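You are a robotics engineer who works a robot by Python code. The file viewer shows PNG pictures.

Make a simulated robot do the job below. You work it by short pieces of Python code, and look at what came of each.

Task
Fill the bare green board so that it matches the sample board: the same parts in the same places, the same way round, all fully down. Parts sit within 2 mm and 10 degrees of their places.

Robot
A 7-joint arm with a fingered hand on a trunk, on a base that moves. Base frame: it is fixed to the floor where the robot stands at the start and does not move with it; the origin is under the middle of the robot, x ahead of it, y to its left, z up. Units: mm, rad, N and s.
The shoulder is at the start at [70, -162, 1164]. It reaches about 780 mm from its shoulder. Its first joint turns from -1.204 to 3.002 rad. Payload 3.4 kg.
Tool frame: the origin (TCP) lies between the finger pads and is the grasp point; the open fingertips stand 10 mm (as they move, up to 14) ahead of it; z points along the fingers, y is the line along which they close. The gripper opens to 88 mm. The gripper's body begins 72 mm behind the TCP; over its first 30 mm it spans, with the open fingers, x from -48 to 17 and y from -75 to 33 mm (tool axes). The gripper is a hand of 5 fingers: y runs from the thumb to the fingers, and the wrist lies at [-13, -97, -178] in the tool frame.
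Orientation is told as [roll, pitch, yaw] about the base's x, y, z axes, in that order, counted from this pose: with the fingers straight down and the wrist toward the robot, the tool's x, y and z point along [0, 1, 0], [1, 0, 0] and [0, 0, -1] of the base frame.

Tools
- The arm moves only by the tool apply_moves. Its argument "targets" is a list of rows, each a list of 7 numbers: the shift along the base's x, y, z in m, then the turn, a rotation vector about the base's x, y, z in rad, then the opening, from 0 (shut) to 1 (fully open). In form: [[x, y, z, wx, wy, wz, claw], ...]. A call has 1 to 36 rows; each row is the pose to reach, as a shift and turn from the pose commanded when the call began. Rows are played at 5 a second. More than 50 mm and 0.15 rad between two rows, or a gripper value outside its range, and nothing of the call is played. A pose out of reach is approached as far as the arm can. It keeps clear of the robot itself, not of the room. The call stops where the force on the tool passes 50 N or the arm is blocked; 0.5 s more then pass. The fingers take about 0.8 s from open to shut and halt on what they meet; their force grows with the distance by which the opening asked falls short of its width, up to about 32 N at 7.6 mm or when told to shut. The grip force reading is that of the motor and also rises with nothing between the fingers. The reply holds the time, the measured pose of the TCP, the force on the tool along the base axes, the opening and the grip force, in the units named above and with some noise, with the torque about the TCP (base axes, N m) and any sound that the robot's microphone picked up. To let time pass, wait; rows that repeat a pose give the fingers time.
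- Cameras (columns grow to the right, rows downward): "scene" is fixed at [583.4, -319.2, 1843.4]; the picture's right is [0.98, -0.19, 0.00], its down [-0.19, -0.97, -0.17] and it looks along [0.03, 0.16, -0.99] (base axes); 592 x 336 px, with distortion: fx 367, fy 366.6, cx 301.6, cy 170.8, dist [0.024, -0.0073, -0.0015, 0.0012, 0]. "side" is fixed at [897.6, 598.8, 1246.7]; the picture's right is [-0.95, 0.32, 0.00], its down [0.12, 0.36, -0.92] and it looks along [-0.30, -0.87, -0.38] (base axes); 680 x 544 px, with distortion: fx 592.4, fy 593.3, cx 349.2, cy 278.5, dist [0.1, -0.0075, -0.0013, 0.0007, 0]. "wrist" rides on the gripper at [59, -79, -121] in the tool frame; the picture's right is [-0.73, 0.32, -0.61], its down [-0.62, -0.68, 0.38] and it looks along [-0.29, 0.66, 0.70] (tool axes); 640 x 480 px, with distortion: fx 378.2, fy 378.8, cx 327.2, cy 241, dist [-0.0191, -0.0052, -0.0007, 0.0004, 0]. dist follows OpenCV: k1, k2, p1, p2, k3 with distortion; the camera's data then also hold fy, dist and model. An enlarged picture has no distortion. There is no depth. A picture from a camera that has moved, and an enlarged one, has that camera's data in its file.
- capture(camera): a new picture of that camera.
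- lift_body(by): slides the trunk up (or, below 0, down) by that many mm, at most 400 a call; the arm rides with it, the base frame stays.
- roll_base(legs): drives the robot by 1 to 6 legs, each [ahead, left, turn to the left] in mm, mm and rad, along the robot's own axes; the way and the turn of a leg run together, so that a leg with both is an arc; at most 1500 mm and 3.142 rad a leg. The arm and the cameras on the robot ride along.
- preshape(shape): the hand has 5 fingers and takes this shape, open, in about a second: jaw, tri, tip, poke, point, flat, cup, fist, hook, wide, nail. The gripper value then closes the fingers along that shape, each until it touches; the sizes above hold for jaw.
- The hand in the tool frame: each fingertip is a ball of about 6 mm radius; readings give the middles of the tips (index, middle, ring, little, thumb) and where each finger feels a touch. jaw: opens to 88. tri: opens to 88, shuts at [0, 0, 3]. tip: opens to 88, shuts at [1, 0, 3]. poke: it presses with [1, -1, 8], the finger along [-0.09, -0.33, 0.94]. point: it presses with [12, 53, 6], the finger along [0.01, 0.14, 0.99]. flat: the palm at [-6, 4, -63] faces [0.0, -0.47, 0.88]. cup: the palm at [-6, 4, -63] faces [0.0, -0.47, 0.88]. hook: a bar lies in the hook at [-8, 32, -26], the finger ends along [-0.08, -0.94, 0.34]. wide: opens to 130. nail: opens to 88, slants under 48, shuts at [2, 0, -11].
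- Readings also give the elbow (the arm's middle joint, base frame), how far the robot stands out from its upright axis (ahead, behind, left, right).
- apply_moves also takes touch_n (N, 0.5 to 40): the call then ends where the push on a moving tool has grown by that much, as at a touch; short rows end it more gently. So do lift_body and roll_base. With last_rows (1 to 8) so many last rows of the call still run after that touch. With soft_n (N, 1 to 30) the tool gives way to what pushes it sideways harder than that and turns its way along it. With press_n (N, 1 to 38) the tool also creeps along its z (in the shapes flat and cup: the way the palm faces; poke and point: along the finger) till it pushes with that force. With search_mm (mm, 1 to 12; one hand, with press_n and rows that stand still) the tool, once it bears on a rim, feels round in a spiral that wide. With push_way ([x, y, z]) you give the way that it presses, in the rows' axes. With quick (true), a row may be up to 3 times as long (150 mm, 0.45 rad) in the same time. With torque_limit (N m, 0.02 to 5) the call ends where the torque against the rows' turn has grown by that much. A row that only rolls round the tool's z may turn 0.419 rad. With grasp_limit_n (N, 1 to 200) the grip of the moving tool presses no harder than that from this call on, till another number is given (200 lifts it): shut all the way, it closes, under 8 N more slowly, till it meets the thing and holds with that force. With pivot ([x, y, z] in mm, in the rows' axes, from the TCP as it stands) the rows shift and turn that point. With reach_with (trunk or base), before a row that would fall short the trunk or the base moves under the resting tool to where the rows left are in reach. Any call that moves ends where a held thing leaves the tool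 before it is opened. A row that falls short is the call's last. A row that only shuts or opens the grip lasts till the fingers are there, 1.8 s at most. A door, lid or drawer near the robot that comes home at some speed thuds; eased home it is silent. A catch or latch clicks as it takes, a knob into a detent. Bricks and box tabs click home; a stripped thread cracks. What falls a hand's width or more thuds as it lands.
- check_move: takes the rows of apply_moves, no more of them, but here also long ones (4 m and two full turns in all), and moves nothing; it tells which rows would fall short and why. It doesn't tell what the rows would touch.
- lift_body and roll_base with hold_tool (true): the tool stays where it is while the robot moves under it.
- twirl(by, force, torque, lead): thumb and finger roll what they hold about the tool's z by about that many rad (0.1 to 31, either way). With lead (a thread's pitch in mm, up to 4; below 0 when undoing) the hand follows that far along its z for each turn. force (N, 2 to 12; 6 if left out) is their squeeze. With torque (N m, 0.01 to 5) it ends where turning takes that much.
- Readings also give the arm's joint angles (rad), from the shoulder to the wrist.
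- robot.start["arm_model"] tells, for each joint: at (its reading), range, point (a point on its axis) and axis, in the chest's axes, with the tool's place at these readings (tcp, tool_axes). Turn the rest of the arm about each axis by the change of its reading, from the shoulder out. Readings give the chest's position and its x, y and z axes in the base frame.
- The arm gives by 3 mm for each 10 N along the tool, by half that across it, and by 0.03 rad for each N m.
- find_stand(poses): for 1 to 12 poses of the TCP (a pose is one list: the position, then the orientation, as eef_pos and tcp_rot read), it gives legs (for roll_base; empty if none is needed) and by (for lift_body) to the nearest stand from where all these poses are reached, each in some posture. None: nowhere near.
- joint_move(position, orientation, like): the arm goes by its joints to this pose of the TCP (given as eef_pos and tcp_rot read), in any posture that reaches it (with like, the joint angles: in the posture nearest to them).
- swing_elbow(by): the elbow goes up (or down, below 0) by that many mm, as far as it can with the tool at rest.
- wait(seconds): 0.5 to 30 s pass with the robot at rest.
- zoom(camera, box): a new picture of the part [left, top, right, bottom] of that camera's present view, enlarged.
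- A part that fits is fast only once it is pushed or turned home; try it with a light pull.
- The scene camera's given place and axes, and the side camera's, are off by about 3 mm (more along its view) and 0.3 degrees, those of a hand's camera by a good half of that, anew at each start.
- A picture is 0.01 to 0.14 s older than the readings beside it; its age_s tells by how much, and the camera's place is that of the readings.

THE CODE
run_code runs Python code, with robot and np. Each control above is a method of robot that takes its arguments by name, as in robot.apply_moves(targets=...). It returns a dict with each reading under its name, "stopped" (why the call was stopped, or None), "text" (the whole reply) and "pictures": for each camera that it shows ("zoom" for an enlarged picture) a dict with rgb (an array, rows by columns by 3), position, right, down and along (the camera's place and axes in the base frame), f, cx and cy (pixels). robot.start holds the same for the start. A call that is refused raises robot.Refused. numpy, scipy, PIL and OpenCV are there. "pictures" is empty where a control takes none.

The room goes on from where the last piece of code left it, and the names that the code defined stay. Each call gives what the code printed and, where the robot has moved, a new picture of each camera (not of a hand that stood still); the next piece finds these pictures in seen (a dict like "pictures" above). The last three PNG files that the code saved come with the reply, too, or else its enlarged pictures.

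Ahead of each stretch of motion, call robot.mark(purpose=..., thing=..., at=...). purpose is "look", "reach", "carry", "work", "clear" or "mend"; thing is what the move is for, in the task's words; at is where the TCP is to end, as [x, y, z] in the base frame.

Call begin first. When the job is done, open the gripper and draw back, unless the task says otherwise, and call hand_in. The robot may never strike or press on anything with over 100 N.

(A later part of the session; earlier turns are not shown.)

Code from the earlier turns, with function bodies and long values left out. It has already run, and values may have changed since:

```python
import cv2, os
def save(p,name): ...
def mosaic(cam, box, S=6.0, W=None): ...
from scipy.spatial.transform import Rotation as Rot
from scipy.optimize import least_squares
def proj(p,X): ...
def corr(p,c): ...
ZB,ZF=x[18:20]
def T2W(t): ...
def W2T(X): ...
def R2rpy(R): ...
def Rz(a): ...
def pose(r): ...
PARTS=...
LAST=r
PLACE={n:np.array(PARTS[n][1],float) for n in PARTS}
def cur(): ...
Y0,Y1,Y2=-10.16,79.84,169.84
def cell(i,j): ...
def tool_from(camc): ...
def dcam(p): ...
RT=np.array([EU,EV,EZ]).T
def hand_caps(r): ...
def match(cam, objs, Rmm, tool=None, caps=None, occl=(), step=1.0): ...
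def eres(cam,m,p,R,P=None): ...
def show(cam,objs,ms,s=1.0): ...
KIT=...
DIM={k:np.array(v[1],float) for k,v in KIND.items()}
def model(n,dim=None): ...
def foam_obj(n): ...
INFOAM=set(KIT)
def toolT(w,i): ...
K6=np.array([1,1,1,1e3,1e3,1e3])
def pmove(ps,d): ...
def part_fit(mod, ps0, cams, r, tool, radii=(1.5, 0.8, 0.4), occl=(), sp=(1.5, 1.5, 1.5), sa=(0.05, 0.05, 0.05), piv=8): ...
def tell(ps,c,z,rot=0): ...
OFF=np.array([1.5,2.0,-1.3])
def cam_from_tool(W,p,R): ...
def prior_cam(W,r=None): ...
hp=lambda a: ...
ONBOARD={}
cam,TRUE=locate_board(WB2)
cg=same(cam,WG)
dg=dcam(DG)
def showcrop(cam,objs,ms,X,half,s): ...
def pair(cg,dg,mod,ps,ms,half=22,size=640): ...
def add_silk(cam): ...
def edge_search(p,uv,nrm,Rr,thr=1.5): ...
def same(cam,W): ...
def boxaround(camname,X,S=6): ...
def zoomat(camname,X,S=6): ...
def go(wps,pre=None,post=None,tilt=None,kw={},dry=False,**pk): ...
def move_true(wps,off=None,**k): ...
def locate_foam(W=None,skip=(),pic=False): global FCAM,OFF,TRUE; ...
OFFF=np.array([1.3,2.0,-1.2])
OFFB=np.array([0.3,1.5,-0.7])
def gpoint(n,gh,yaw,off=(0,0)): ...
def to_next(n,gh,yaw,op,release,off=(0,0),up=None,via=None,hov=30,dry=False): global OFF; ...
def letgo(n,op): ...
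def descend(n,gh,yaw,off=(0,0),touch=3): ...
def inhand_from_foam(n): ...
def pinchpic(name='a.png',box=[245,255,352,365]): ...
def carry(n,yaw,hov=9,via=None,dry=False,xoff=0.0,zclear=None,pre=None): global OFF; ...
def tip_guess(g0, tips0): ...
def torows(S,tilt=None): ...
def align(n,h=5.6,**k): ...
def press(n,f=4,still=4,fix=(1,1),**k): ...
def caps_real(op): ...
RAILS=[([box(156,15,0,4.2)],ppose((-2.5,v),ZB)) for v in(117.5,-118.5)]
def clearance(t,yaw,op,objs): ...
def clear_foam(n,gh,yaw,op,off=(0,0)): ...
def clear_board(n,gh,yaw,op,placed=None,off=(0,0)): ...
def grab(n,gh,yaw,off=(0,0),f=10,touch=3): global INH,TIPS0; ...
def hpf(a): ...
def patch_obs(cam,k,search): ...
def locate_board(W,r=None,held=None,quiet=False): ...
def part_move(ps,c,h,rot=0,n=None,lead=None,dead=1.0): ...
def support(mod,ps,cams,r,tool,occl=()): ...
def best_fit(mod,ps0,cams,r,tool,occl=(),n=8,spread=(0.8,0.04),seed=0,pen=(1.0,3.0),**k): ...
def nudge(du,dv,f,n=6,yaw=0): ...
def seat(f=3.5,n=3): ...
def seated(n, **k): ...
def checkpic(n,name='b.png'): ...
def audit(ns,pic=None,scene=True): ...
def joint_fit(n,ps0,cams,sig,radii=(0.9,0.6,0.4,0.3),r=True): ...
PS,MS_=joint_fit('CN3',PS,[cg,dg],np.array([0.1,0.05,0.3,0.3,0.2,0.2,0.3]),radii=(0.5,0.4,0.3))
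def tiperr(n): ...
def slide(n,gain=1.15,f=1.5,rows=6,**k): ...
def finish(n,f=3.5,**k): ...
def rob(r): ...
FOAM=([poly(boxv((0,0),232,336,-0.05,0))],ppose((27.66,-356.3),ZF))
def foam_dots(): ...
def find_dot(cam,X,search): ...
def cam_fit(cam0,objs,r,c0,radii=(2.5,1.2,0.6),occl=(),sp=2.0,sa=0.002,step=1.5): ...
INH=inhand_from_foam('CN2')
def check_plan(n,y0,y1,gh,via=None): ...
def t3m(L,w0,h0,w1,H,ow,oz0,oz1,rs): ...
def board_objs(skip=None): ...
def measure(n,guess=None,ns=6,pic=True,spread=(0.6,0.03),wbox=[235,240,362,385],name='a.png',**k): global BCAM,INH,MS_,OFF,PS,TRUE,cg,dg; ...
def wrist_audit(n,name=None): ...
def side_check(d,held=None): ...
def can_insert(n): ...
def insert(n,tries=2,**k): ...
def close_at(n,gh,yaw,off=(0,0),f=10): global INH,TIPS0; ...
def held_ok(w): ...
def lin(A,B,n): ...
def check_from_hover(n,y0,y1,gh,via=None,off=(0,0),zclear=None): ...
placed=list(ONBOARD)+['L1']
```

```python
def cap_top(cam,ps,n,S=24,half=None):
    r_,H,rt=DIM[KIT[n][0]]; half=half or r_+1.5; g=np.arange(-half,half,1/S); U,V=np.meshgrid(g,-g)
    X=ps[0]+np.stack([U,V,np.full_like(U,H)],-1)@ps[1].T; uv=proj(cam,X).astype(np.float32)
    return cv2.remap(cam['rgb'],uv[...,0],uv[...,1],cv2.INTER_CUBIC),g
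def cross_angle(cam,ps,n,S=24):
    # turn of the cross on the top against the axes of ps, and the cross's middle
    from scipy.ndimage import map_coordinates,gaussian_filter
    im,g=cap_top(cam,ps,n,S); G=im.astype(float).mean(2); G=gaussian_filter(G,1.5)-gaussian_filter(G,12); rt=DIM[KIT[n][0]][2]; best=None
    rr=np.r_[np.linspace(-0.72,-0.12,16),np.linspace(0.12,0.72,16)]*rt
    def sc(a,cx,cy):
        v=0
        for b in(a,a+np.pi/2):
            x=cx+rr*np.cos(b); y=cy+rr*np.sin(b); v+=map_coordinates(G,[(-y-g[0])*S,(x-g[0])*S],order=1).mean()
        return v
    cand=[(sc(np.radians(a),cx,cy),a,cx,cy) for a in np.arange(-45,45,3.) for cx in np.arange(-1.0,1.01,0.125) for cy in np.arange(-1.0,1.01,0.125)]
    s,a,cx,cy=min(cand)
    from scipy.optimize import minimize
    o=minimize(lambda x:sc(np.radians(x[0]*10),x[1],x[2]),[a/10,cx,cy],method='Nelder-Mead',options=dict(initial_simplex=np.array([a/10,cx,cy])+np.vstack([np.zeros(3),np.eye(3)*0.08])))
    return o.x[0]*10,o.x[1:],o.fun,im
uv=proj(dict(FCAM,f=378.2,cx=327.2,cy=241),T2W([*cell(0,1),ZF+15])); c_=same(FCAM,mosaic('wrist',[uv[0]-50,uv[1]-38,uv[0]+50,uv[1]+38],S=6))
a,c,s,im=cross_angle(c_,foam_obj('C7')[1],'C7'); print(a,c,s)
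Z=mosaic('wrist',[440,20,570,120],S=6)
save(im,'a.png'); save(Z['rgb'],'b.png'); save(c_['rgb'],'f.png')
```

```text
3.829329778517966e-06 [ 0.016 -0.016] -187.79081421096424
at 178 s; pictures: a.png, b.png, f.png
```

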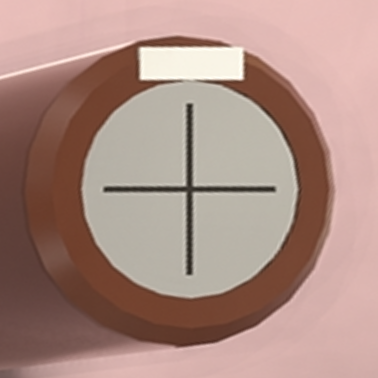

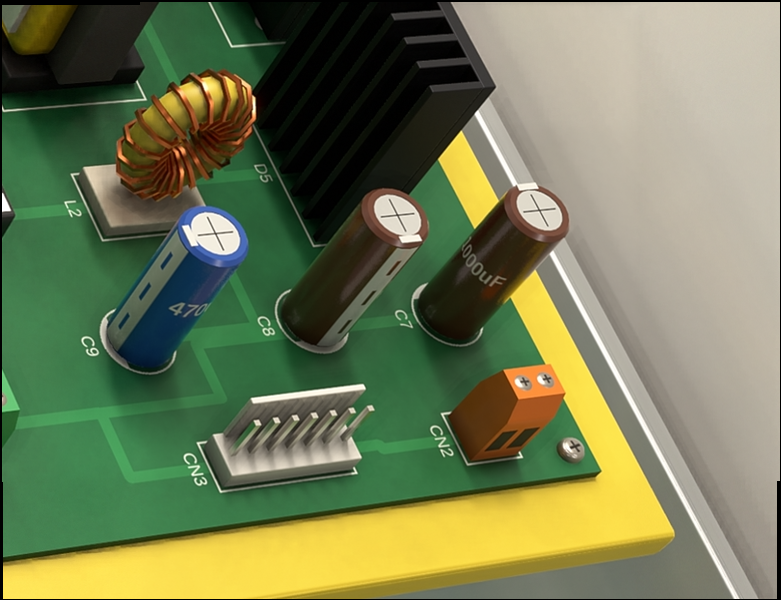

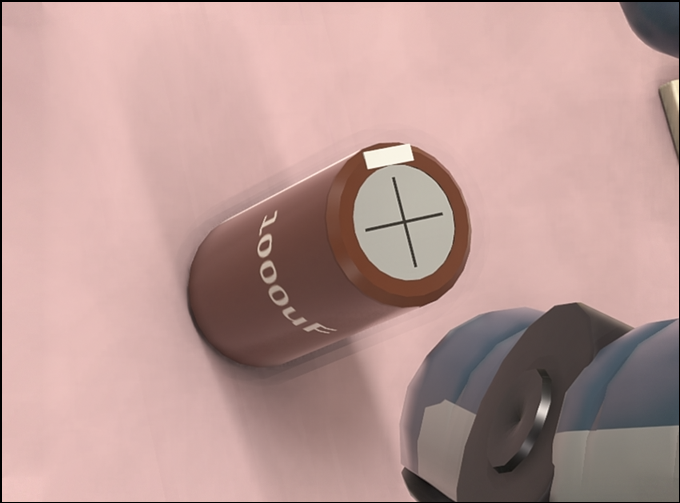

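```python
_measure=measure
def measure(n,guess=None,**k):
    global PS,INH
    _measure(n,guess,**k)
    if KIT[n][0] in('cs','cb'):
        a,c,s,im=cross_angle(cg,PS,n); PS=(PS[0],PS[1]@Rz(np.radians(a))); INH=(TRUE[1].T@(PS[0]-TRUE[0]),TRUE[1].T@PS[1])
        e,an=tell(PS,PLACE[n],ZB,PARTS[n][2]); print('  cross: turn',round(a,1),'middle',c.round(2),'score',round(s),'-> deg',an.round(1)); save(cap_top(cg,PS,n,S=24 if KIT[n][0]=='cs' else 16)[0],'b.png')
    return PS
ok=grab('C7',20,35); print(ok, held_ok(12.8), LAST.get('touch'), INH[0])
```

```text
5 rows
t 180.7 stop: None | T [ -59.33 -273.25  834.3 ] yaw 35.07 rp [-0.005, 0.0] F [-0.5, 0.1, -0.2] open 23.8 grip 0.0 idx [-0.3, 18.4, 2.9] th [-0.3, -19.9, 3.0] q [-0.98, 0.78, 0.18, 2.32, 0.15, -0.76, 0.74]
     joints allow a turn about the tool's z of : [0.873, -0.524]
foam fit [ 1.13 -1.11 -0.01 -0.62  0.99  1.22] res 0.17 (416, 6) | true tool [ -56.17 -272.6   833.68] rpy [-0.28  0.07 35.13] true-read [ 3.16  0.65 -0.62]
grasp error in tool axes [1.81 1.66 0.47]
NOT CLOSED
False False None [-0.136 -1.766 19.415]
at 181 s; pictures: scene, wrist, side, a.png
```

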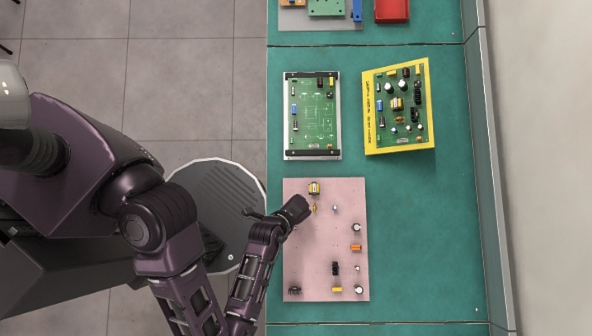

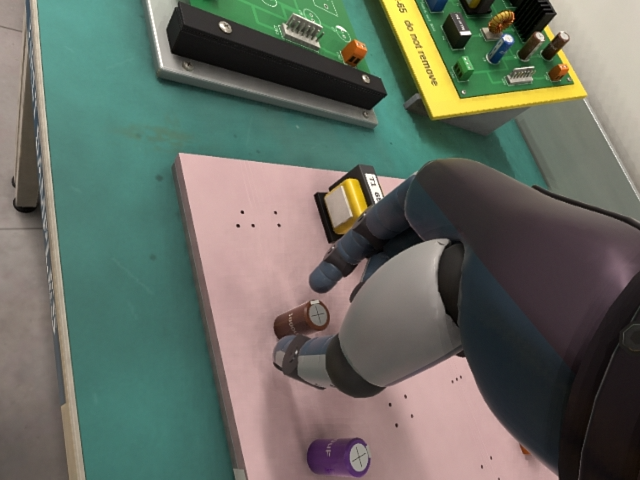

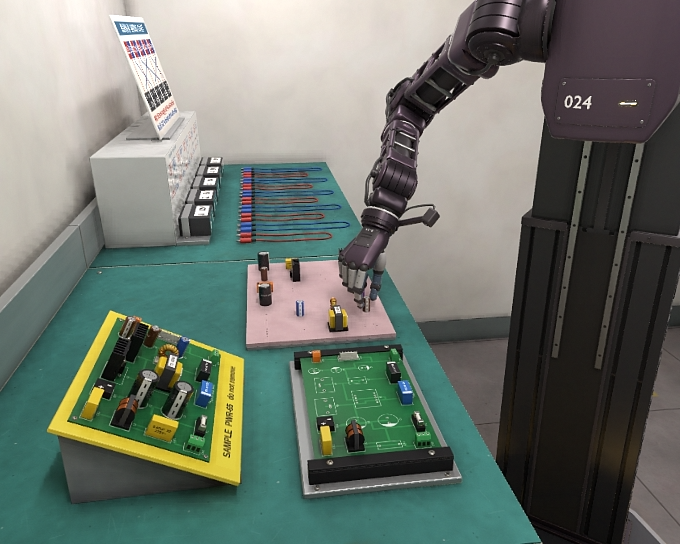

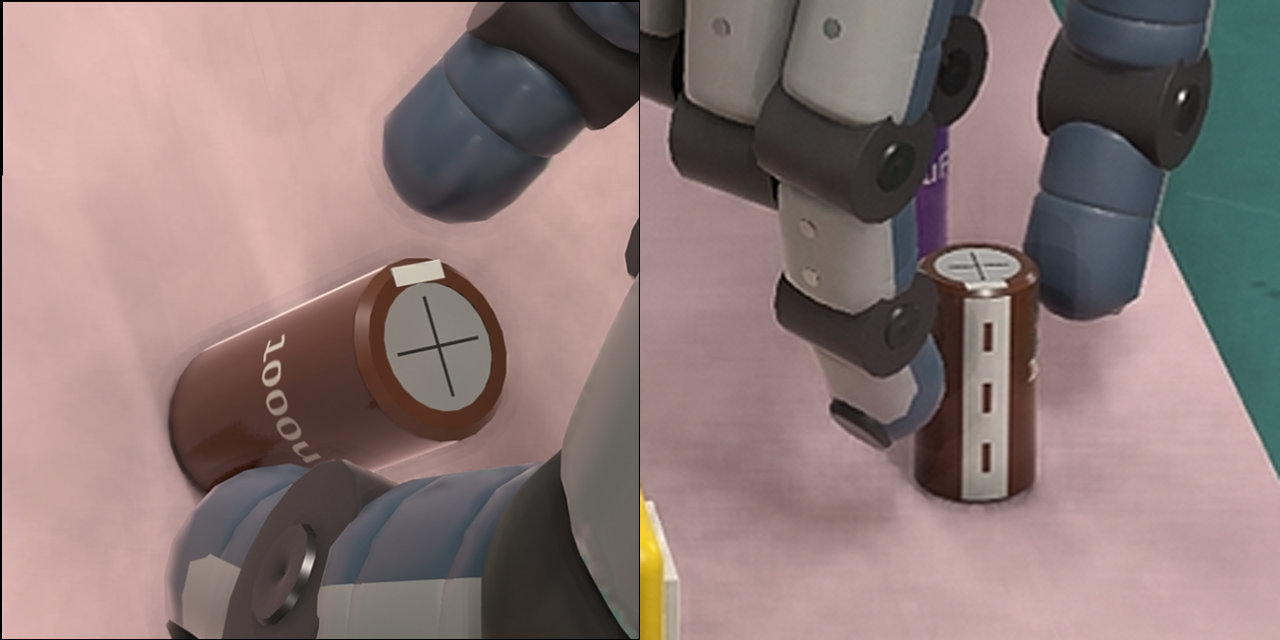

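```python
close_at('C7',20,35); print(held_ok(12.8), LAST.get('touch'), INH[0])
```

```text
t 182.5 stop: None | T [ -56.72 -275.93  834.7 ] yaw 35.07 rp [-0.005, 0.0] F [0.0, 0.2, -0.5] open 9.9 grip 9.8 idx [1.3, 9.8, 3.3] th [0.0, -10.7, 1.8] q [-0.99, 0.78, 0.19, 2.31, 0.16, -0.75, 0.74]
     mean force : [-0.07, -0.24, 0.46]
     touch : [[0.4, 7.2, 2.7], None, None, None, [1.3, -6.1, 2.5]]
     joints allow a turn about the tool's z of : [0.873, -0.524]
foam fit [ 0.47 -0.25  0.86 -0.92  1.18  1.24] res 0.18 (349, 0) | true tool [ -53.19 -275.45  834.82] rpy [-0.29  0.09 35.14] true-read [3.52 0.48 0.12]
True [[0.4, 7.2, 2.7], None, None, None, [1.3, -6.1, 2.5]] [ 2.437 -2.086 23.654]
at 183 s; pictures: scene, wrist, side, b.png
```

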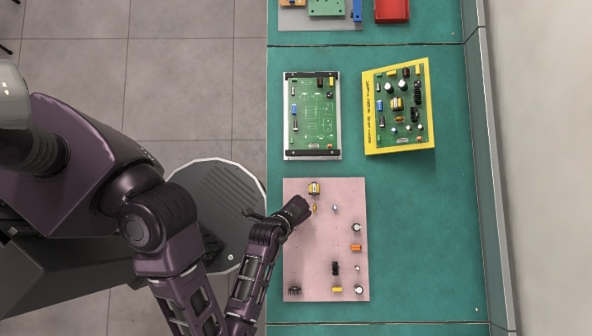

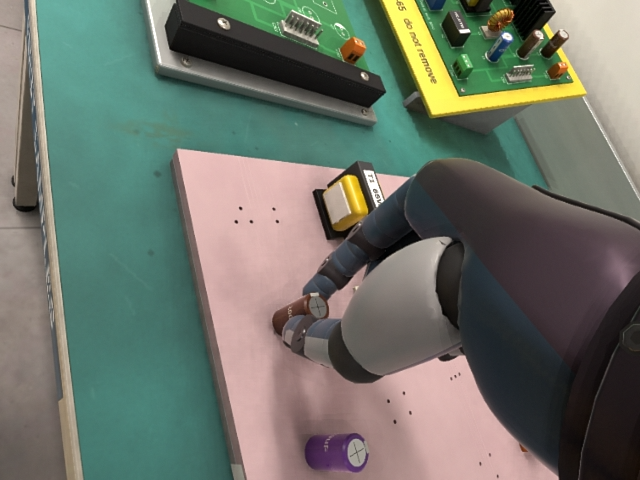

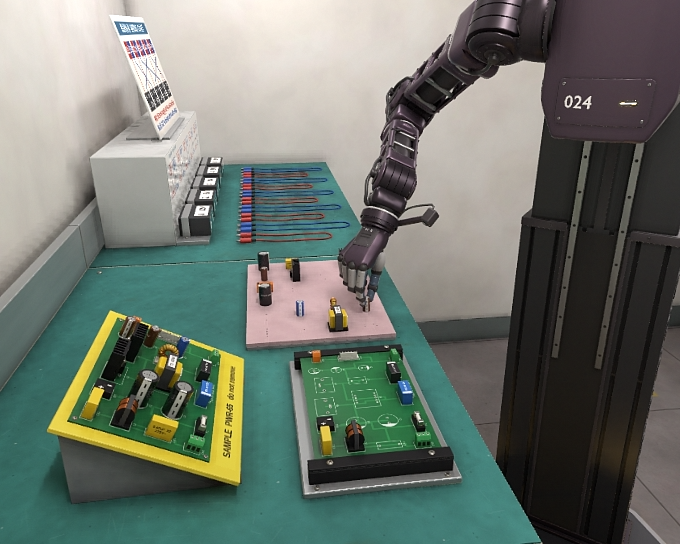

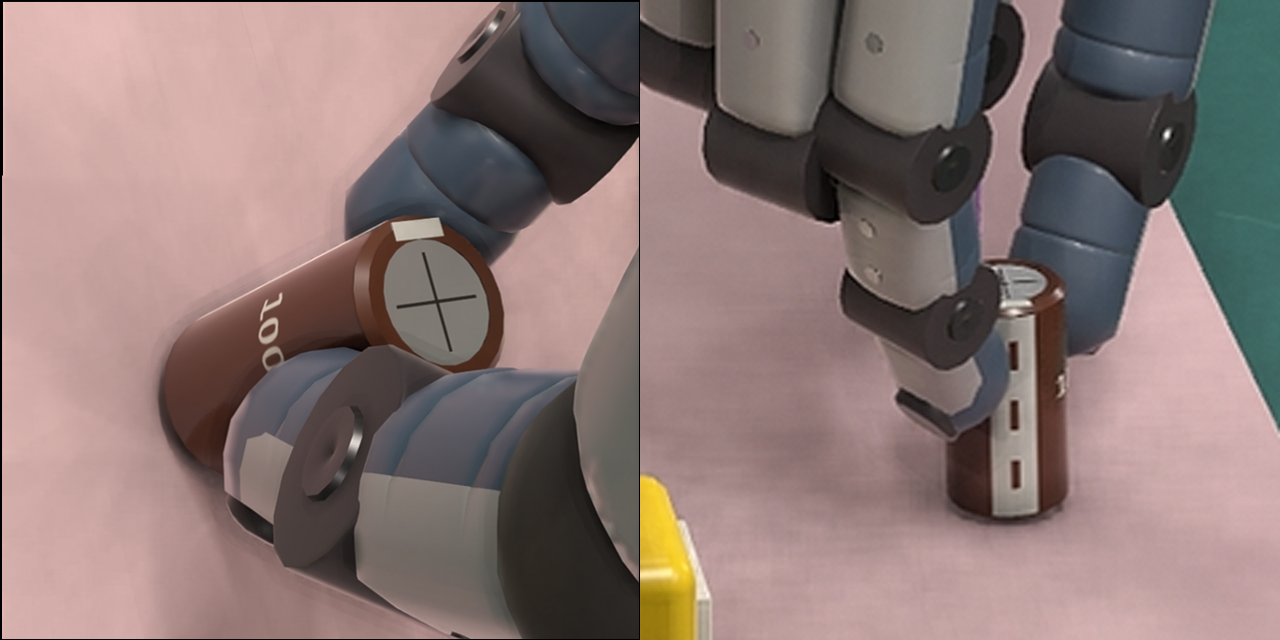

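```python
def measure_foam(n,ns=6,name='a.png'):
    global INH,cg,dg,PSF
    mod=model(n); ps0=foam_obj(n)[1]; cg=same(FCAM,mosaic('wrist',[235,240,362,385],S=6)); dg=dcam(zoomat('side',ps0[0]+[0,0,8]))
    out=best_fit(mod,ps0,[cg],LAST,TRUE,occl=[],n=ns,spread=(0.4,0.02),pen=(1,3))
    for o in out[:2]: e,a=tell(o[1],cell(*KIT[n][1]),ZF,0); print('  fit',round(o[0]),'off',e.round(2),'deg',a.round(1),'res',round(o[4],2))
    PSF=out[0][1]; g=(TRUE[1].T@(PSF[0]-TRUE[0]),TRUE[1].T@PSF[1]); print('  in hand',g[0].round(2),'at pinch height',(g[0]+g[1]@[0,0,g[0][2]-3]).round(2))
    save(pair(cg,dg,mod,PSF,[out[0][2][0],None],half=22),name); return g
g=measure_foam('C7')
```

```text
fit 38 off [ 2.77 -0.38  0.56] deg [ 0.3 -6.2  0.2] res 0.17
  fit 36 off [ 2.76 -0.37  0.72] deg [ 0.5 -6.7  0.3] res 0.46
  in hand [ 0.2  -0.41 23.1 ] at pinch height [ 1.55 -2.04  3.11]
at 183 s; pictures: a.png
```

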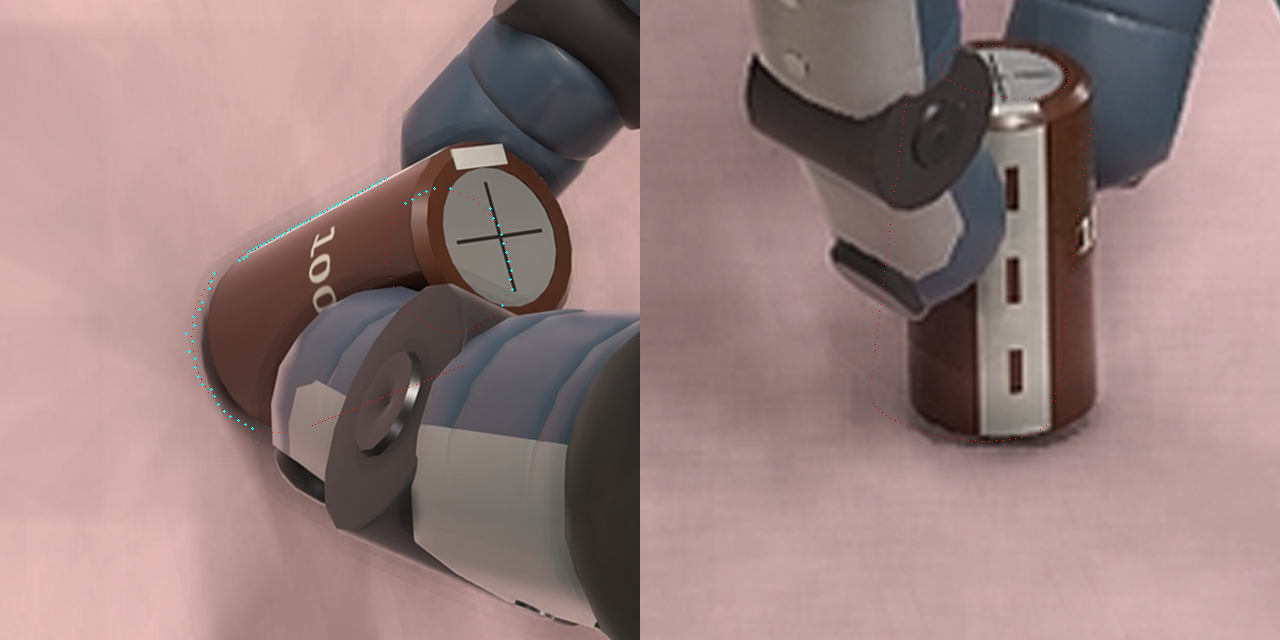

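```python
n='C7'; mod=model(n); ps0=foam_obj(n)[1]
for tu,tv,dz in [(0,0,0),(-0.7,2.5,0),(1.3,1.3,0),(0,1.5,1.0),(-1.5,1.5,0.5)]:
    Rg=Rot.from_rotvec(RT@np.array([-tv/25,tu/25,0])).as_matrix()
    out=best_fit(mod,(ps0[0]+[0,0,dz],Rg@ps0[1]),[cg],LAST,TRUE,occl=[],n=6,spread=(0.5,0.03),pen=(3,10))
    o=out[0]; e,a=tell(o[1],cell(*KIT[n][1]),ZF,0); g=(TRUE[1].T@(o[1][0]-TRUE[0]),TRUE[1].T@o[1][1])
    print((tu,tv,dz),round(o[0]),e.round(2),a.round(1),round(o[4],2),'at pinch',(g[0]+g[1]@[0,0,g[0][2]-3]).round(2))
    if (tu,tv,dz)==(0,0,0) or o[0]>bb[0]: bb=o
save(pair(cg,dg,mod,bb[1],[bb[2][0],None],half=22),'a.png')
print(cross_angle(cg,bb[1],n)[:3])
```

```text
(0, 0, 0) 54 [ 1.16 -0.68  4.73] [  1.7 -10.7   0.6] 0.47 at pinch [ 2.8  -4.22  3.28]
(-0.7, 2.5, 0) 28 [ 1.11 -0.26  2.83] [-3.  -6.9 -0.1] 1.03 at pinch [ 3.54 -2.38  3.14]
(1.3, 1.3, 0) 31 [ 3.84 -0.51 -1.16] [-4.8 -5.7 -0.8] 1.05 at pinch [2.06 0.02 3.17]
(0, 1.5, 1.0) 42 [ 2.3  -1.28  2.48] [-5.2 -8.9  0.4] 0.87 at pinch [ 2.94 -2.22  3.28]
(-1.5, 1.5, 0.5) 30 [ 3.07  0.27 -0.26] [-2.9 -5.5  0. ] 0.73 at pinch [ 2.51 -0.43  3.11]
(np.float64(-4.430292366184366), array([0.453, 1.359]), np.float64(-41.88083165795668))
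at 183 s; pictures: a.png
```

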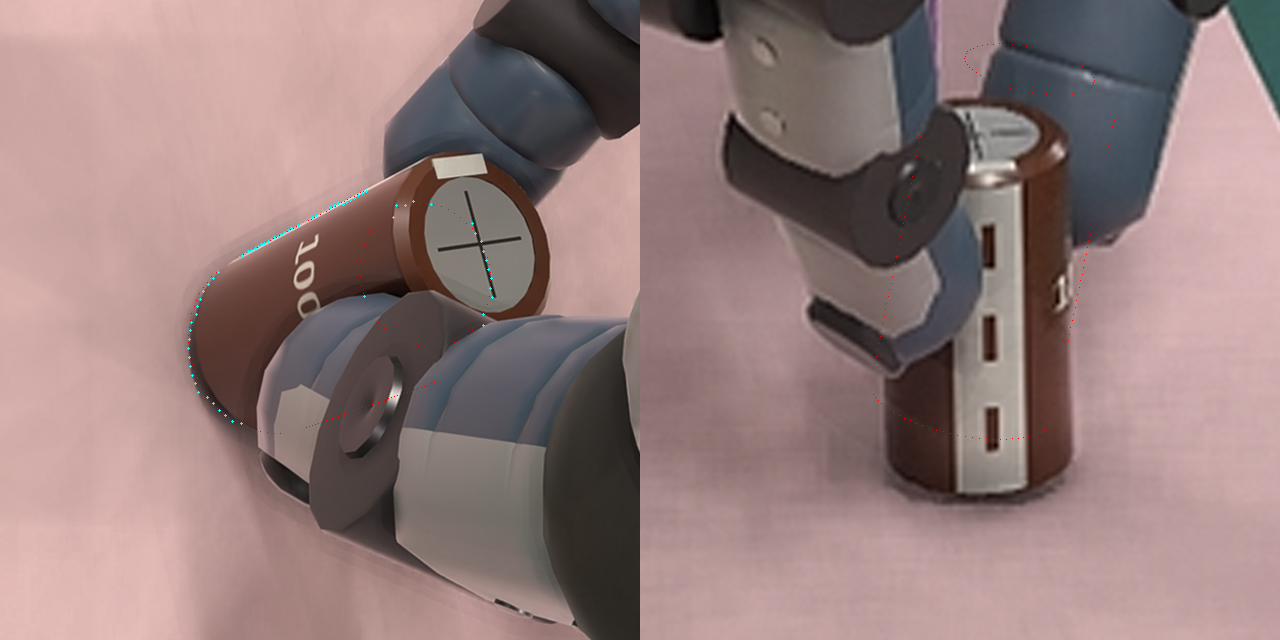

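```python
save(pair(cg,dg,mod,ps0,[None,None],half=22),'a.png')
```

```text
at 183 s; pictures: a.png
```

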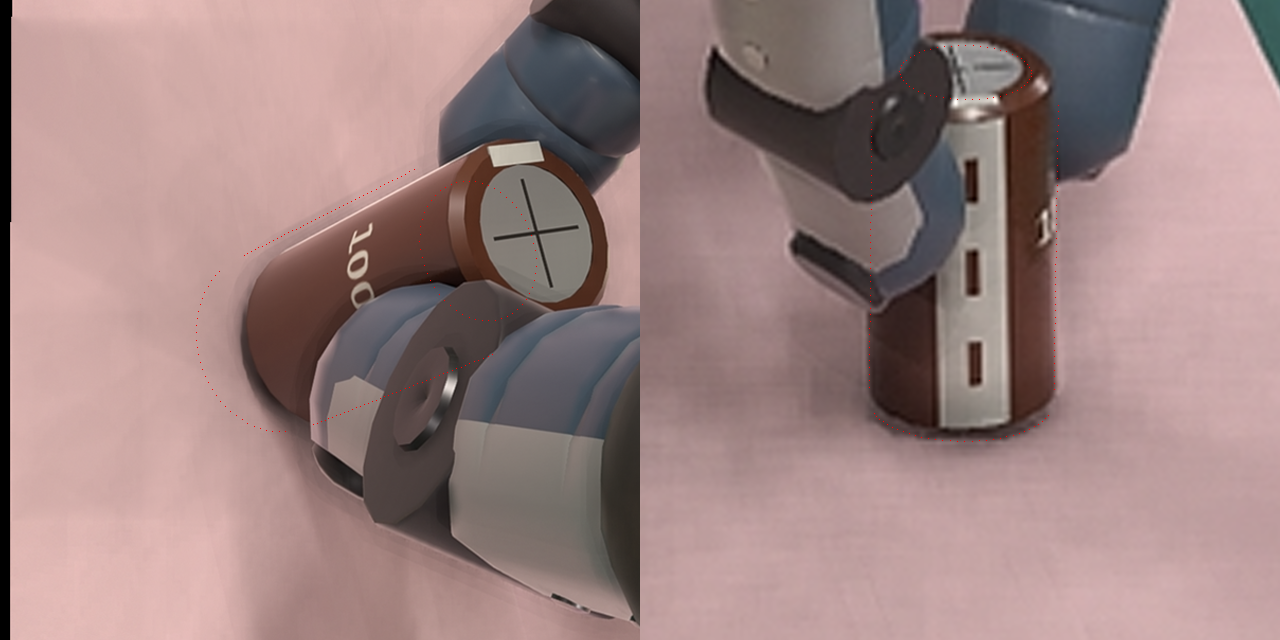

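```python
print(K6)
locate_foam(pic=True)
```

```text
[   1.    1.    1. 1000. 1000. 1000.]
foam fit [ 0.13  0.12  0.11 -1.47  1.09  0.99] res 0.21 (377, 0) | true tool [ -53.2  -275.41  834.83] rpy [-0.32  0.1  35.12] true-read [3.52 0.52 0.13]
at 183 s; pictures: f.png
```

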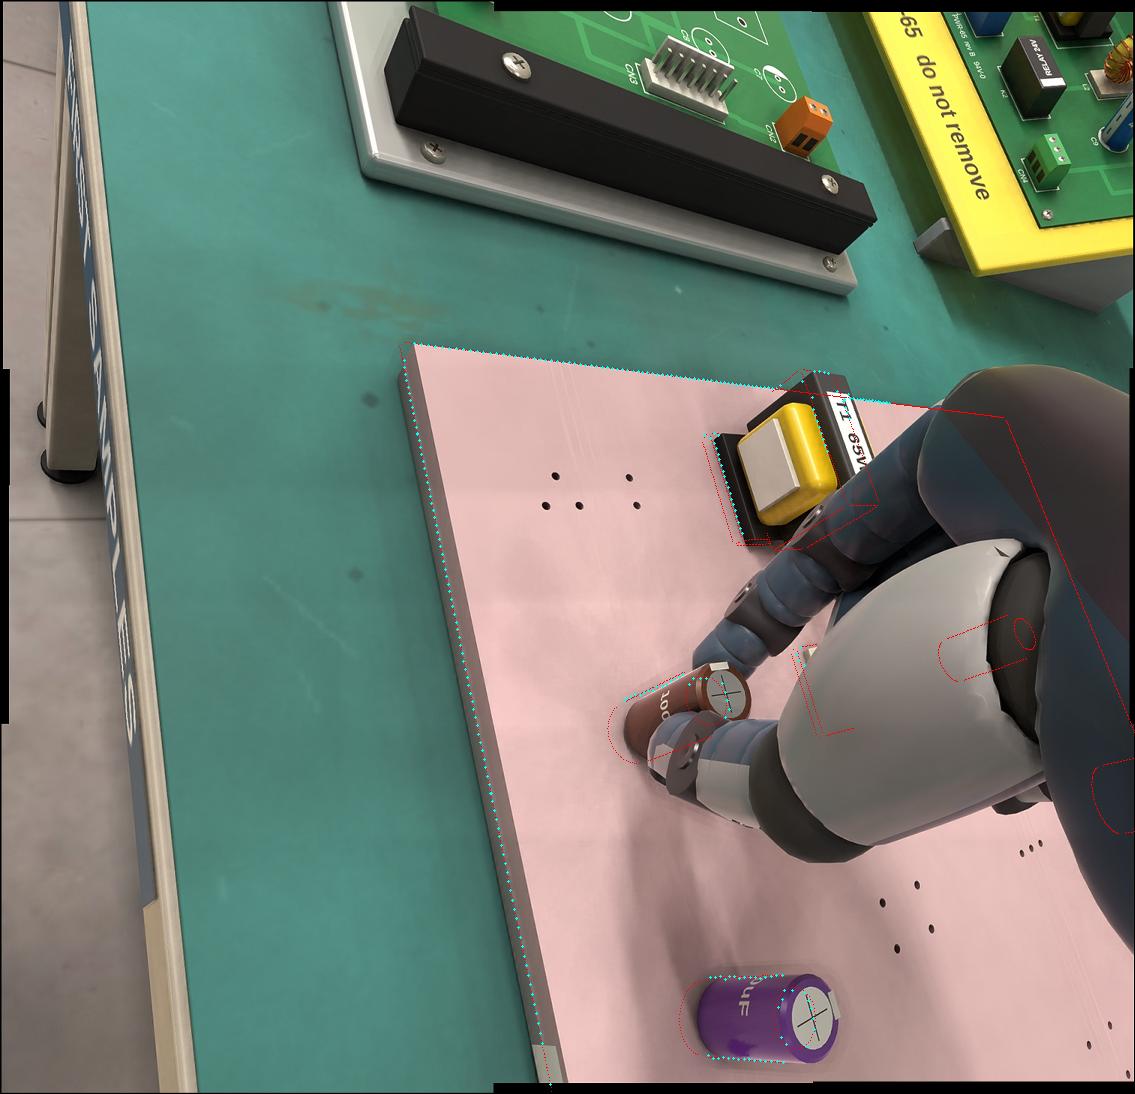

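```python
def locate_foam(W=None,skip=(),pic=False):
    global TRUE,OFF,FCAM
    W=W or mosaic('wrist',[0,0,500,480],S=3); ns=[n for n in sorted(INFOAM) if n not in skip]; objs=[foam_obj(n) for n in ns]+[FOAM]; O0=OFF.copy(); res=[]
    for o in [O0,OFFF,OFFF+[-2,0,0],OFFF+[0,-2,0],OFFF+[2,0,0],OFFF+[0,2,0]]:
        OFF=np.array(o,float); cam0=prior_cam(W); c,ms,e,n=cam_fit(cam0,objs,LAST,np.zeros(6),radii=(3.5,2,1,0.6)); res.append((n[0]+12*n[1],c,ms,e,n,corr(cam0,c)))
        if len(res)>=2 and n[1]>=3 and np.linalg.norm(res[-1][5]['position']-res[-2][5]['position'])<0.4: break
    _,c,ms,e,n,FCAM=max(res,key=lambda x:x[0]); TRUE=tool_from(FCAM); t,y=cur(); OFF=W2T(TRUE[0])-t
    print('foam fit',(c*K6).round(2),'res',round(e,2),n,[r_[0] for r_ in res],'| true tool',W2T(TRUE[0]).round(2),'rpy',np.degrees(R2rpy(TRUE[1])).round(2),'true-read',OFF.round(2))
    if pic: save(show(FCAM,objs,ms,0.75),'f.png')
    return e
print(OFFF,OFFB); locate_foam(skip=('C7',)); g=measure_foam('C7')
```

```text
[ 1.3  2.  -1.2] [ 0.3  1.5 -0.7]
foam fit [-0.07 -0.5   0.01 -0.93  1.19  1.27] res 0.17 (386, 6) [349, 458, 458] | true tool [ -55.54 -274.45  833.4 ] rpy [-0.29  0.09 35.14] true-read [ 1.18  1.48 -1.3 ]
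  fit 36 off [-1.47  0.01  2.73] deg [-0.5 -3.4 -0.4] res 0.29
  fit 15 off [-1.89 -0.06  3.35] deg [ 0.7 -1.6 -0.1] res 0.96
  in hand [ 1.09 -2.18 19.5 ] at pinch height [ 1.8  -2.8   3.03]
at 183 s; pictures: a.png
```

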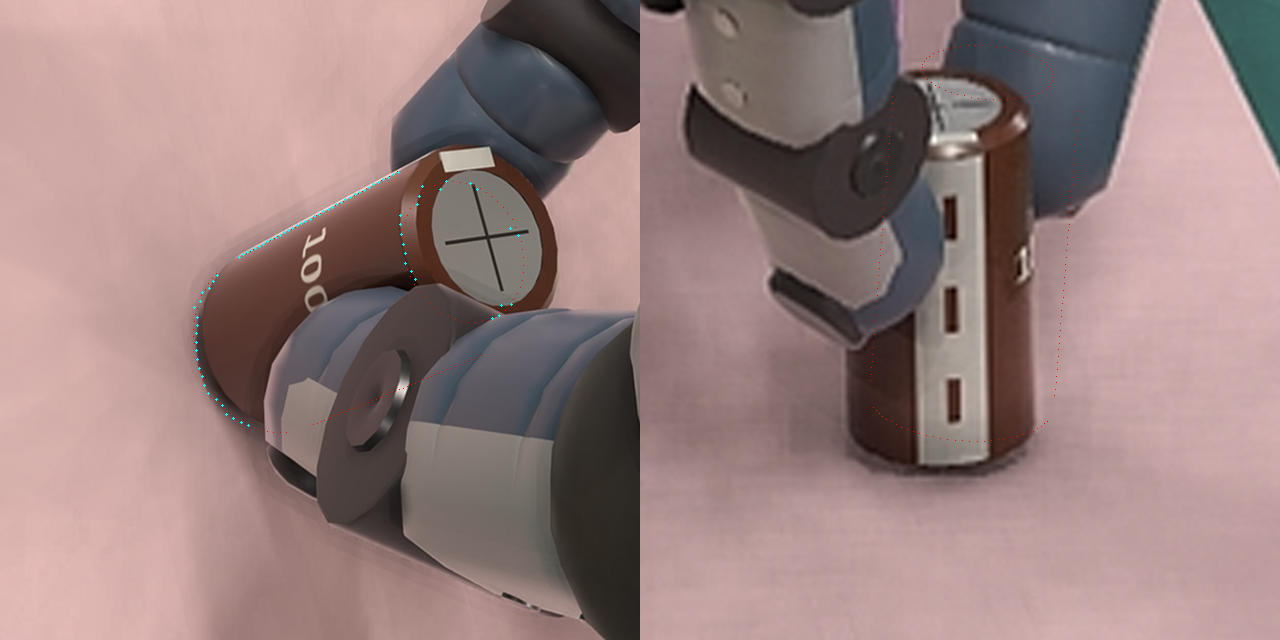

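```python
def disc_find(cam,ps,n,rng=4.5):
    r_,H,rt=DIM[KIT[n][0]]; S=8; im,g=cap_top(cam,ps,n,S,half=r_+rng); G=im.min(2).astype(np.float32)
    k=int((r_-0.2)*S); yy,xx=np.mgrid[-k:k+1,-k:k+1]/S; rr=np.hypot(xx,yy); T=np.where(rr<rt-0.15,1.,0)/ (rr<rt-0.15).sum()-np.where((rr>rt+0.15)&(rr<min(r_-0.3,rt+1.6)),1.,0)/((rr>rt+0.15)&(rr<min(r_-0.3,rt+1.6))).sum()
    C=cv2.matchTemplate(G,T.astype(np.float32),cv2.TM_CCORR); j,i=np.unravel_index(C.argmax(),C.shape)
    return np.array([g[i+k],-g[j+k]]),C.max()
def cap_fit(n,ps0,cams,r,tool,occl=(),tilts=(0,-3,3,-6,6),pen=(1.5,5.0)):
    mod=model(n); r_,H,rt=DIM[KIT[n][0]]; cam=cams[0]; caps=hand_caps(r) if r is not None else None
    c,s=disc_find(cam,ps0,n); ps=(ps0[0]+ps0[1]@[*c,0],ps0[1]); a,c2,s2,_=cross_angle(cam,ps,n)
    top=ps[0]+ps[1]@[*c2,H]; uv=proj(cam,top); R1=ps0[1]@Rz(np.radians(a)); top0=ps0[0]+ps0[1]@[0,0,H]
    ray=top-cam['position']; ray/=np.linalg.norm(ray); top=cam['position']+ray*((top0-cam['position'])@ray); sc=cam['f']/((top-cam['position'])@cam['along']); out=[]
    def at(d): Rd=Rot.from_rotvec([d[3],d[4],0]).as_matrix()@R1; return top+d[:3]-Rd@[0,0,H],Rd
    st=[(0,0,0),(0,0,1.2),(0,0,-1.2)]+[(t,0,0) for t in tilts[1:]]+[(0,t,0) for t in tilts[1:]]
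    for tx,ty,dr in st:
        d=np.r_[ray*dr,np.radians([tx,ty])]
        for Rm in(1.0,0.6,0.35):
            ms=[match(q,[(mod,at(d))],Rm,tool,caps,occl,0.6)[0] for q in cams]
            def f(d):
                p=at(d); return np.concatenate([rob(eres(q,m,*p)*min(m['sc'],8)/(0.8*max(1,Rm/0.5))) for q,m in zip(cams,ms) if m is not None]+[(proj(cam,top+d[:3])-uv)/sc/0.02,d[:3]/1.5,d[3:]/0.07])
            s_=least_squares(f,d,x_scale=[1,1,1,.05,.05]); d=s_.x
        p=at(d); out.append((support(mod,p,cams,r,tool,occl)-2*((np.linalg.norm(d[:3])/pen[0])**2+(np.degrees(np.linalg.norm(d[3:]))/pen[1])**2),p,ms,np.sqrt(np.diag(np.linalg.inv(s_.jac.T@s_.jac))),np.median(np.abs(s_.fun))))
    out.sort(key=lambda o:-o[0]); o=out[0]; a2,c3,s3,_=cross_angle(cam,o[1],n); out[0]=(o[0],(o[1][0],o[1][1]@Rz(np.radians(a2))))+o[2:]
    print('  disc',c.round(1),round(float(s)),'cross',round(a+a2,1),round(s3)); return out
out=cap_fit('C7',ps0,[cg,dg],LAST,TRUE)
for o in out[:4]:
    e,a=tell(o[1],cell(*KIT[n][1]),ZF,0); g=(TRUE[1].T@(o[1][0]-TRUE[0]),TRUE[1].T@o[1][1]); print(round(o[0]),e.round(2),a.round(1),round(o[4],2),'at pinch',(g[0]+g[1]@[0,0,g[0][2]-3]).round(2))
save(pair(cg,dg,mod,out[0][1],out[0][2],half=22),'a.png')
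```

```text
disc [1.3 1.4] 47 cross -1.9 -129
179 [0.2  0.46 0.76] [-1.4  1.4 -1.9] 0.31 at pinch [ 0.13 -0.07  3.01]
178 [0.2  0.66 0.59] [-1.   1.7 -1.9] 0.41 at pinch [0.1  0.04 3.01]
176 [0.18 0.66 0.66] [-0.9  1.6 -1.9] 0.41 at pinch [0.13 0.   3.01]
176 [0.15 0.66 0.68] [-0.9  1.7 -1.9] 0.39 at pinch [ 0.14 -0.01  3.01]
at 183 s; pictures: a.png
```

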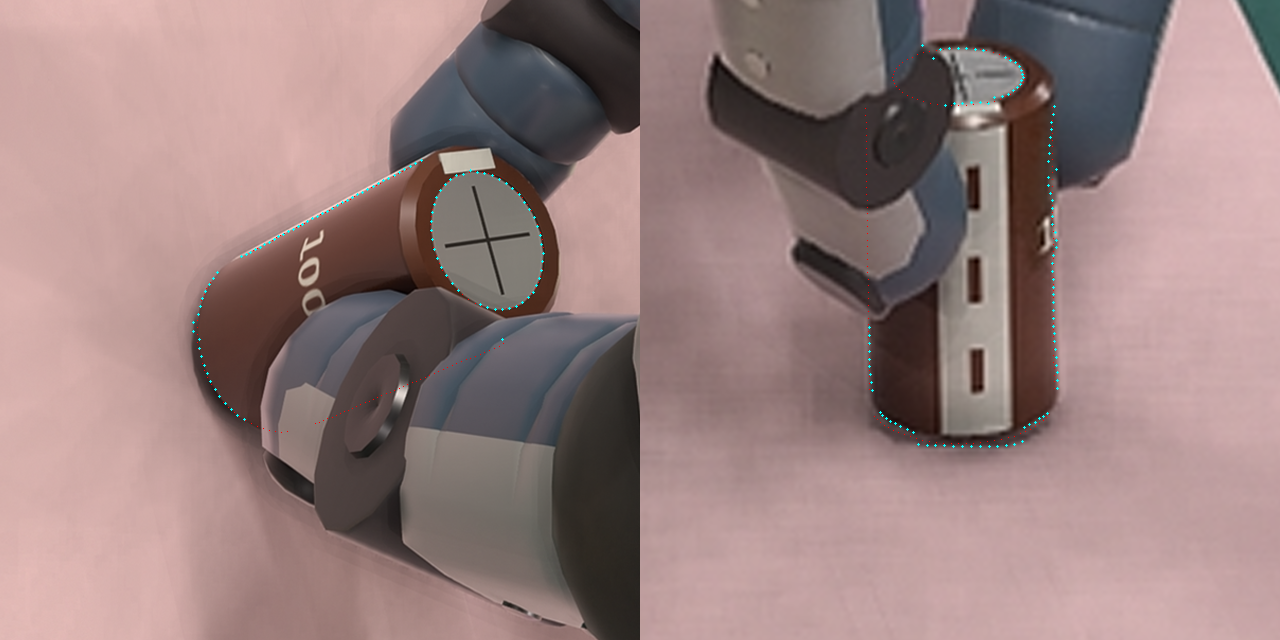

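```python
INH=(TRUE[1].T@(out[0][1][0]-TRUE[0]),TRUE[1].T@out[0][1][1]); TIPS0=LAST['fingertips']
def measure(n,guess=None,pic=True,name='a.png',**k):
    global TRUE,INH,cg,dg,PS,OFF,MS_,BCAM
    if KIT[n][0] not in('cs','cb'): return _measure(n,guess,pic=pic,name=name,**k)
    mod=model(n); p,R=pose(LAST); gi=guess or INH; held=(mod,(p+RT@OFF+R@gi[0],R@gi[1]))
    W=mosaic('wrist',[0,0,520,480],S=3.2); cam,TRUE=locate_board(W,held=held); OFF=W2T(TRUE[0])-W2T(p); BCAM=cam
    ps0=(TRUE[0]+TRUE[1]@gi[0],TRUE[1]@gi[1]); cg=add_silk(same(cam,mosaic('wrist',[235,240,362,385],S=6))); dg=add_silk(dcam(zoomat('side',ps0[0]+[0,0,10])))
    out=cap_fit(n,ps0,[cg,dg],LAST,TRUE,occl=board_objs(n)+RAILS)
    for o in out[:3]: e,a=tell(o[1],PLACE[n],ZB,PARTS[n][2]); print('  fit',round(o[0]),'off',e.round(2),'deg',a.round(1),'res',round(o[4],2))
    PS,MS_=out[0][1:3]; INH=(TRUE[1].T@(PS[0]-TRUE[0]),TRUE[1].T@PS[1]); print('  in hand',INH[0].round(2),'at pinch',(INH[0]+INH[1]@[0,0,INH[0][2]-3]).round(2))
    if pic: save(pair(cg,dg,mod,(PS[0],PS[1]),MS_,half=max(24,PARTS[n][3]*0.95)),name)
    return PS
r=carry('C7',35,hov=8.5)
if r: measure('C7',tip_guess(INH,TIPS0)); print(tiperr('C7'))
```

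```text
11 rows
t 185.3 stop: None | T [ 50.55 -76.28 854.5 ] yaw 35.07 rp [0.005, 0.008] F [-0.4, 0.6, -0.5] open 8.6 grip 10.0 idx [0.9, 10.6, 3.3] th [-0.2, -8.8, 1.9] q [0.09, 0.74, -0.34, 1.93, 0.37, -1.17, 0.63]
     touch : [[1.9, 6.8, 3.3], None, None, None, [1.6, -4.8, 2.2]]
     joints allow a turn about the tool's z of : [0.349, -3.316]
board fit 20 + 49 res 0.04 | true tool [ 51.6  -74.08 854.04] rpy [ 0.13  0.46 35.1 ] true-read [ 1.05  2.2  -0.46]
  disc [-1.2 -0.4] 47 cross 1.5 -130
  fit 144 off [-0.97 -1.05  7.92] deg [-1.8  1.9 -0.8] res 0.36
  fit 144 off [-0.97 -1.05  7.92] deg [-1.7  1.9 -0.8] res 0.35
  fit 144 off [-0.98 -1.05  7.93] deg [-1.8  1.9 -0.8] res 0.38
  in hand [ 0.31 -0.7  21.5 ] at pinch [ 0.31 -0.02  3.01]
(array([-1.111, -1.177]), np.float64(7.919987154401838), np.float64(-0.7880366975518102))
at 185 s; pictures: scene, wrist, side, a.png
```

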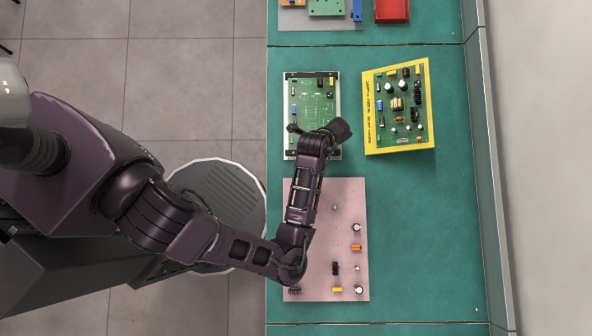

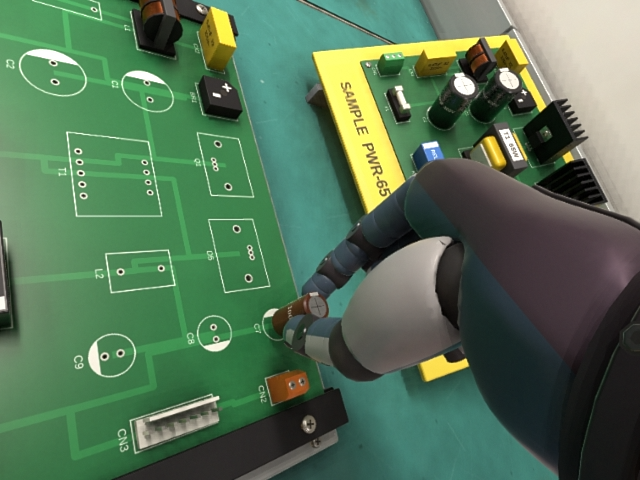

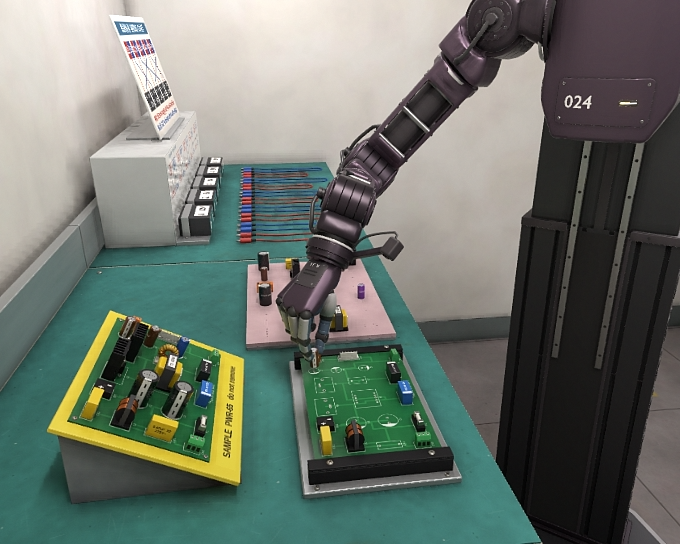

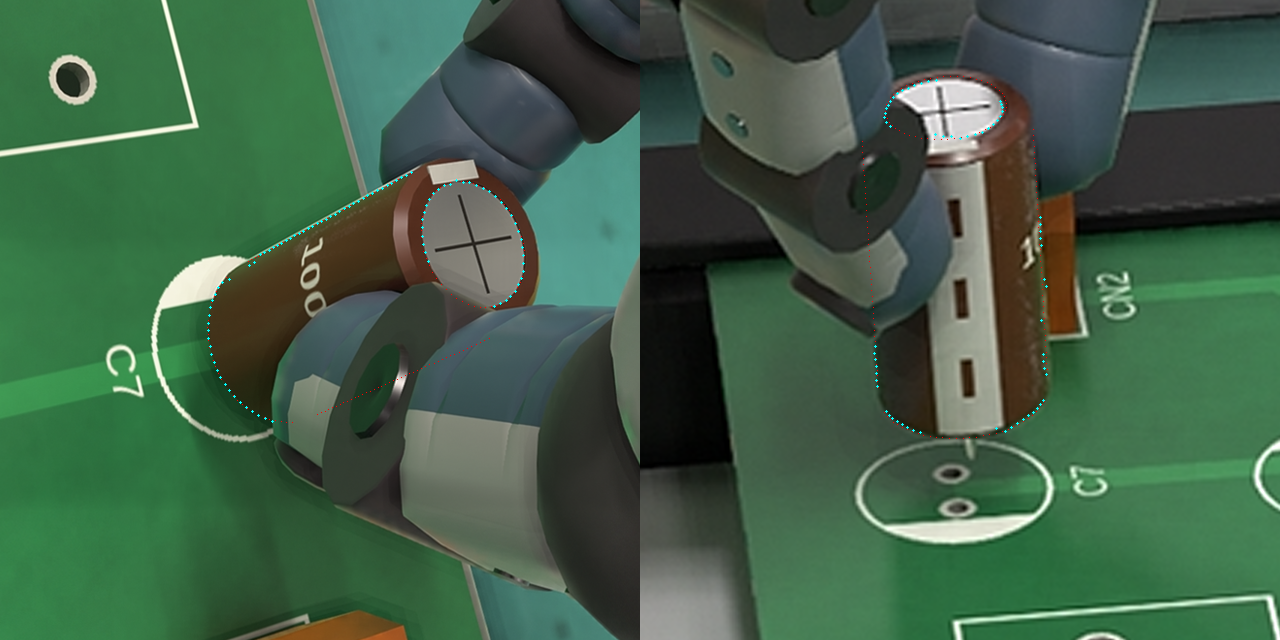

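```python
if can_insert('C7'): print(insert('C7'), tiperr('C7'))
```

```text
t 186.1 stop: None | T [ 50.14 -75.13 853.8 ] yaw 35.47 rp [0.004, -0.043] F [0.1, -0.2, 0.2] open 8.6 grip 10.1 idx [0.9, 10.6, 3.3] th [-0.2, -8.8, 1.9] q [0.05, 0.74, -0.33, 1.94, 0.33, -1.1, 0.64]
     touch : [[1.6, 7.3, 3.7], None, None, None, [0.2, -4.5, 2.7]]
     joints allow a turn about the tool's z of : [0.349, -3.491]
board fit 20 + 50 res 0.03 | true tool [ 51.56 -73.43 851.75] rpy [ 0.14 -2.41 35.61] true-read [ 1.42  1.7  -2.05]
  disc [0.  0.2] 50 cross -0.0 -135
  fit 131 off [-0.08  0.43  5.31] deg [ 0.3  0.1 -0.3] res 0.28
  fit 131 off [-0.09  0.42  5.32] deg [ 0.3  0.1 -0.3] res 0.3
  fit 131 off [-0.09  0.42  5.33] deg [ 0.3  0.1 -0.3] res 0.3
  in hand [ 0.23 -0.55 21.81] at pinch [0.18 0.19 3.01]
t 187.7 stop: None | T [ 50.19 -75.43 850.4 ] yaw 35.47 rp [0.004, -0.043] F [0.1, -0.6, 1.8] open 8.6 grip 10.0 idx [0.9, 10.6, 3.3] th [1.0, -8.5, 2.0] q [0.05, 0.74, -0.33, 1.93, 0.32, -1.1, 0.64]
     mean force : [0.44, 0.21, 1.43]
     touch : [[1.2, 6.7, 3.2], None, None, None, [1.1, -4.7, 2.3]]
     joints allow a turn about the tool's z of : [0.349, -3.491]
board fit 20 + 49 res 0.03 | true tool [ 52.06 -73.63 850.5 ] rpy [ 0.11 -2.45 35.61] true-read [1.86 1.8  0.1 ]
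  disc [-0.2  0.5] 47 cross -3.9 -130
  fit 137 off [0.12 0.8  4.25] deg [ 1.  -0.3 -4.1] res 0.31
  fit 136 off [0.14 0.81 4.21] deg [ 1.  -0.3 -4.1] res 0.34
  fit 136 off [0.13 0.81 4.24] deg [ 1.  -0.3 -4.1] res 0.34
  in hand [ 0.85 -0.35 21.63] at pinch [0.74 0.13 3.01]
t 189.5 stop: None | T [ 51.64 -76.69 846.5 ] yaw 39.48 rp [0.004, -0.044] F [-1.0, 0.7, 1.2] open 8.6 grip 9.8 idx [0.9, 10.6, 3.3] th [1.0, -8.5, 2.0] q [0.05, 0.77, -0.34, 1.91, 0.38, -1.04, 0.58]
     mean force : [0.19, 0.23, -0.13]
     touch : [[0.7, 6.7, 2.6], None, None, None, [0.2, -4.6, 1.8]]
     joints allow a turn about the tool's z of : [0.524, -3.491]
board fit 20 + 49 res 0.04 | true tool [ 52.23 -74.77 846.73] rpy [ 0.13 -2.47 39.5 ] true-read [0.6  1.93 0.23]
  disc [0.  0.1] 47 cross 0.0 -134
  fit 117 off [-0.12 -0.28  0.56] deg [ 1.4  0.4 -0.3] res 0.33
  fit 117 off [-0.2  -0.27  0.59] deg [ 1.4  0.5 -0.3] res 0.4
  fit 116 off [-0.24 -0.33  0.76] deg [ 1.4  0.3 -0.3] res 0.39
  in hand [ 1.16 -0.52 21.55] at pinch [0.8  0.02 3.01]
t 190.0 stop: None | T [ 51.58 -76.91 846.4 ] yaw 39.48 rp [0.004, -0.044] F [1.0, 1.2, 2.8] open 8.6 grip 10.3 idx [0.9, 10.6, 3.3] th [1.0, -8.5, 2.0] q [0.05, 0.77, -0.34, 1.91, 0.38, -1.03, 0.58]
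     mean force : [-0.01, 0.67, 1.44]
     touch : [[1.2, 6.9, 3.2], None, None, None, [0.9, -5.2, 2.2]]
     joints allow a turn about the tool's z of : [0.524, -3.491]
board fit 20 + 48 res 0.03 | true tool [ 52.21 -74.89 846.62] rpy [ 0.12 -2.47 39.5 ] true-read [0.63 2.01 0.22]
  disc [0.1 0.5] 48 cross 0.0 -135
  fit 120 off [-0.21 -0.33  0.76] deg [ 1.6  0.1 -0.2] res 0.31
  fit 120 off [-0.14 -0.31  0.59] deg [ 1.6  0.3 -0.2] res 0.4
  fit 120 off [-0.04 -0.25  0.41] deg [ 1.6  0.4 -0.2] res 0.31
  in hand [ 1.26 -0.5  21.23] at pinch [ 0.93 -0.08  3.01]
True (array([-0.219, -0.214]), np.float64(0.7604154852722331), np.float64(-0.24449031052982015))
at 190 s; pictures: scene, wrist, side, a.png
```

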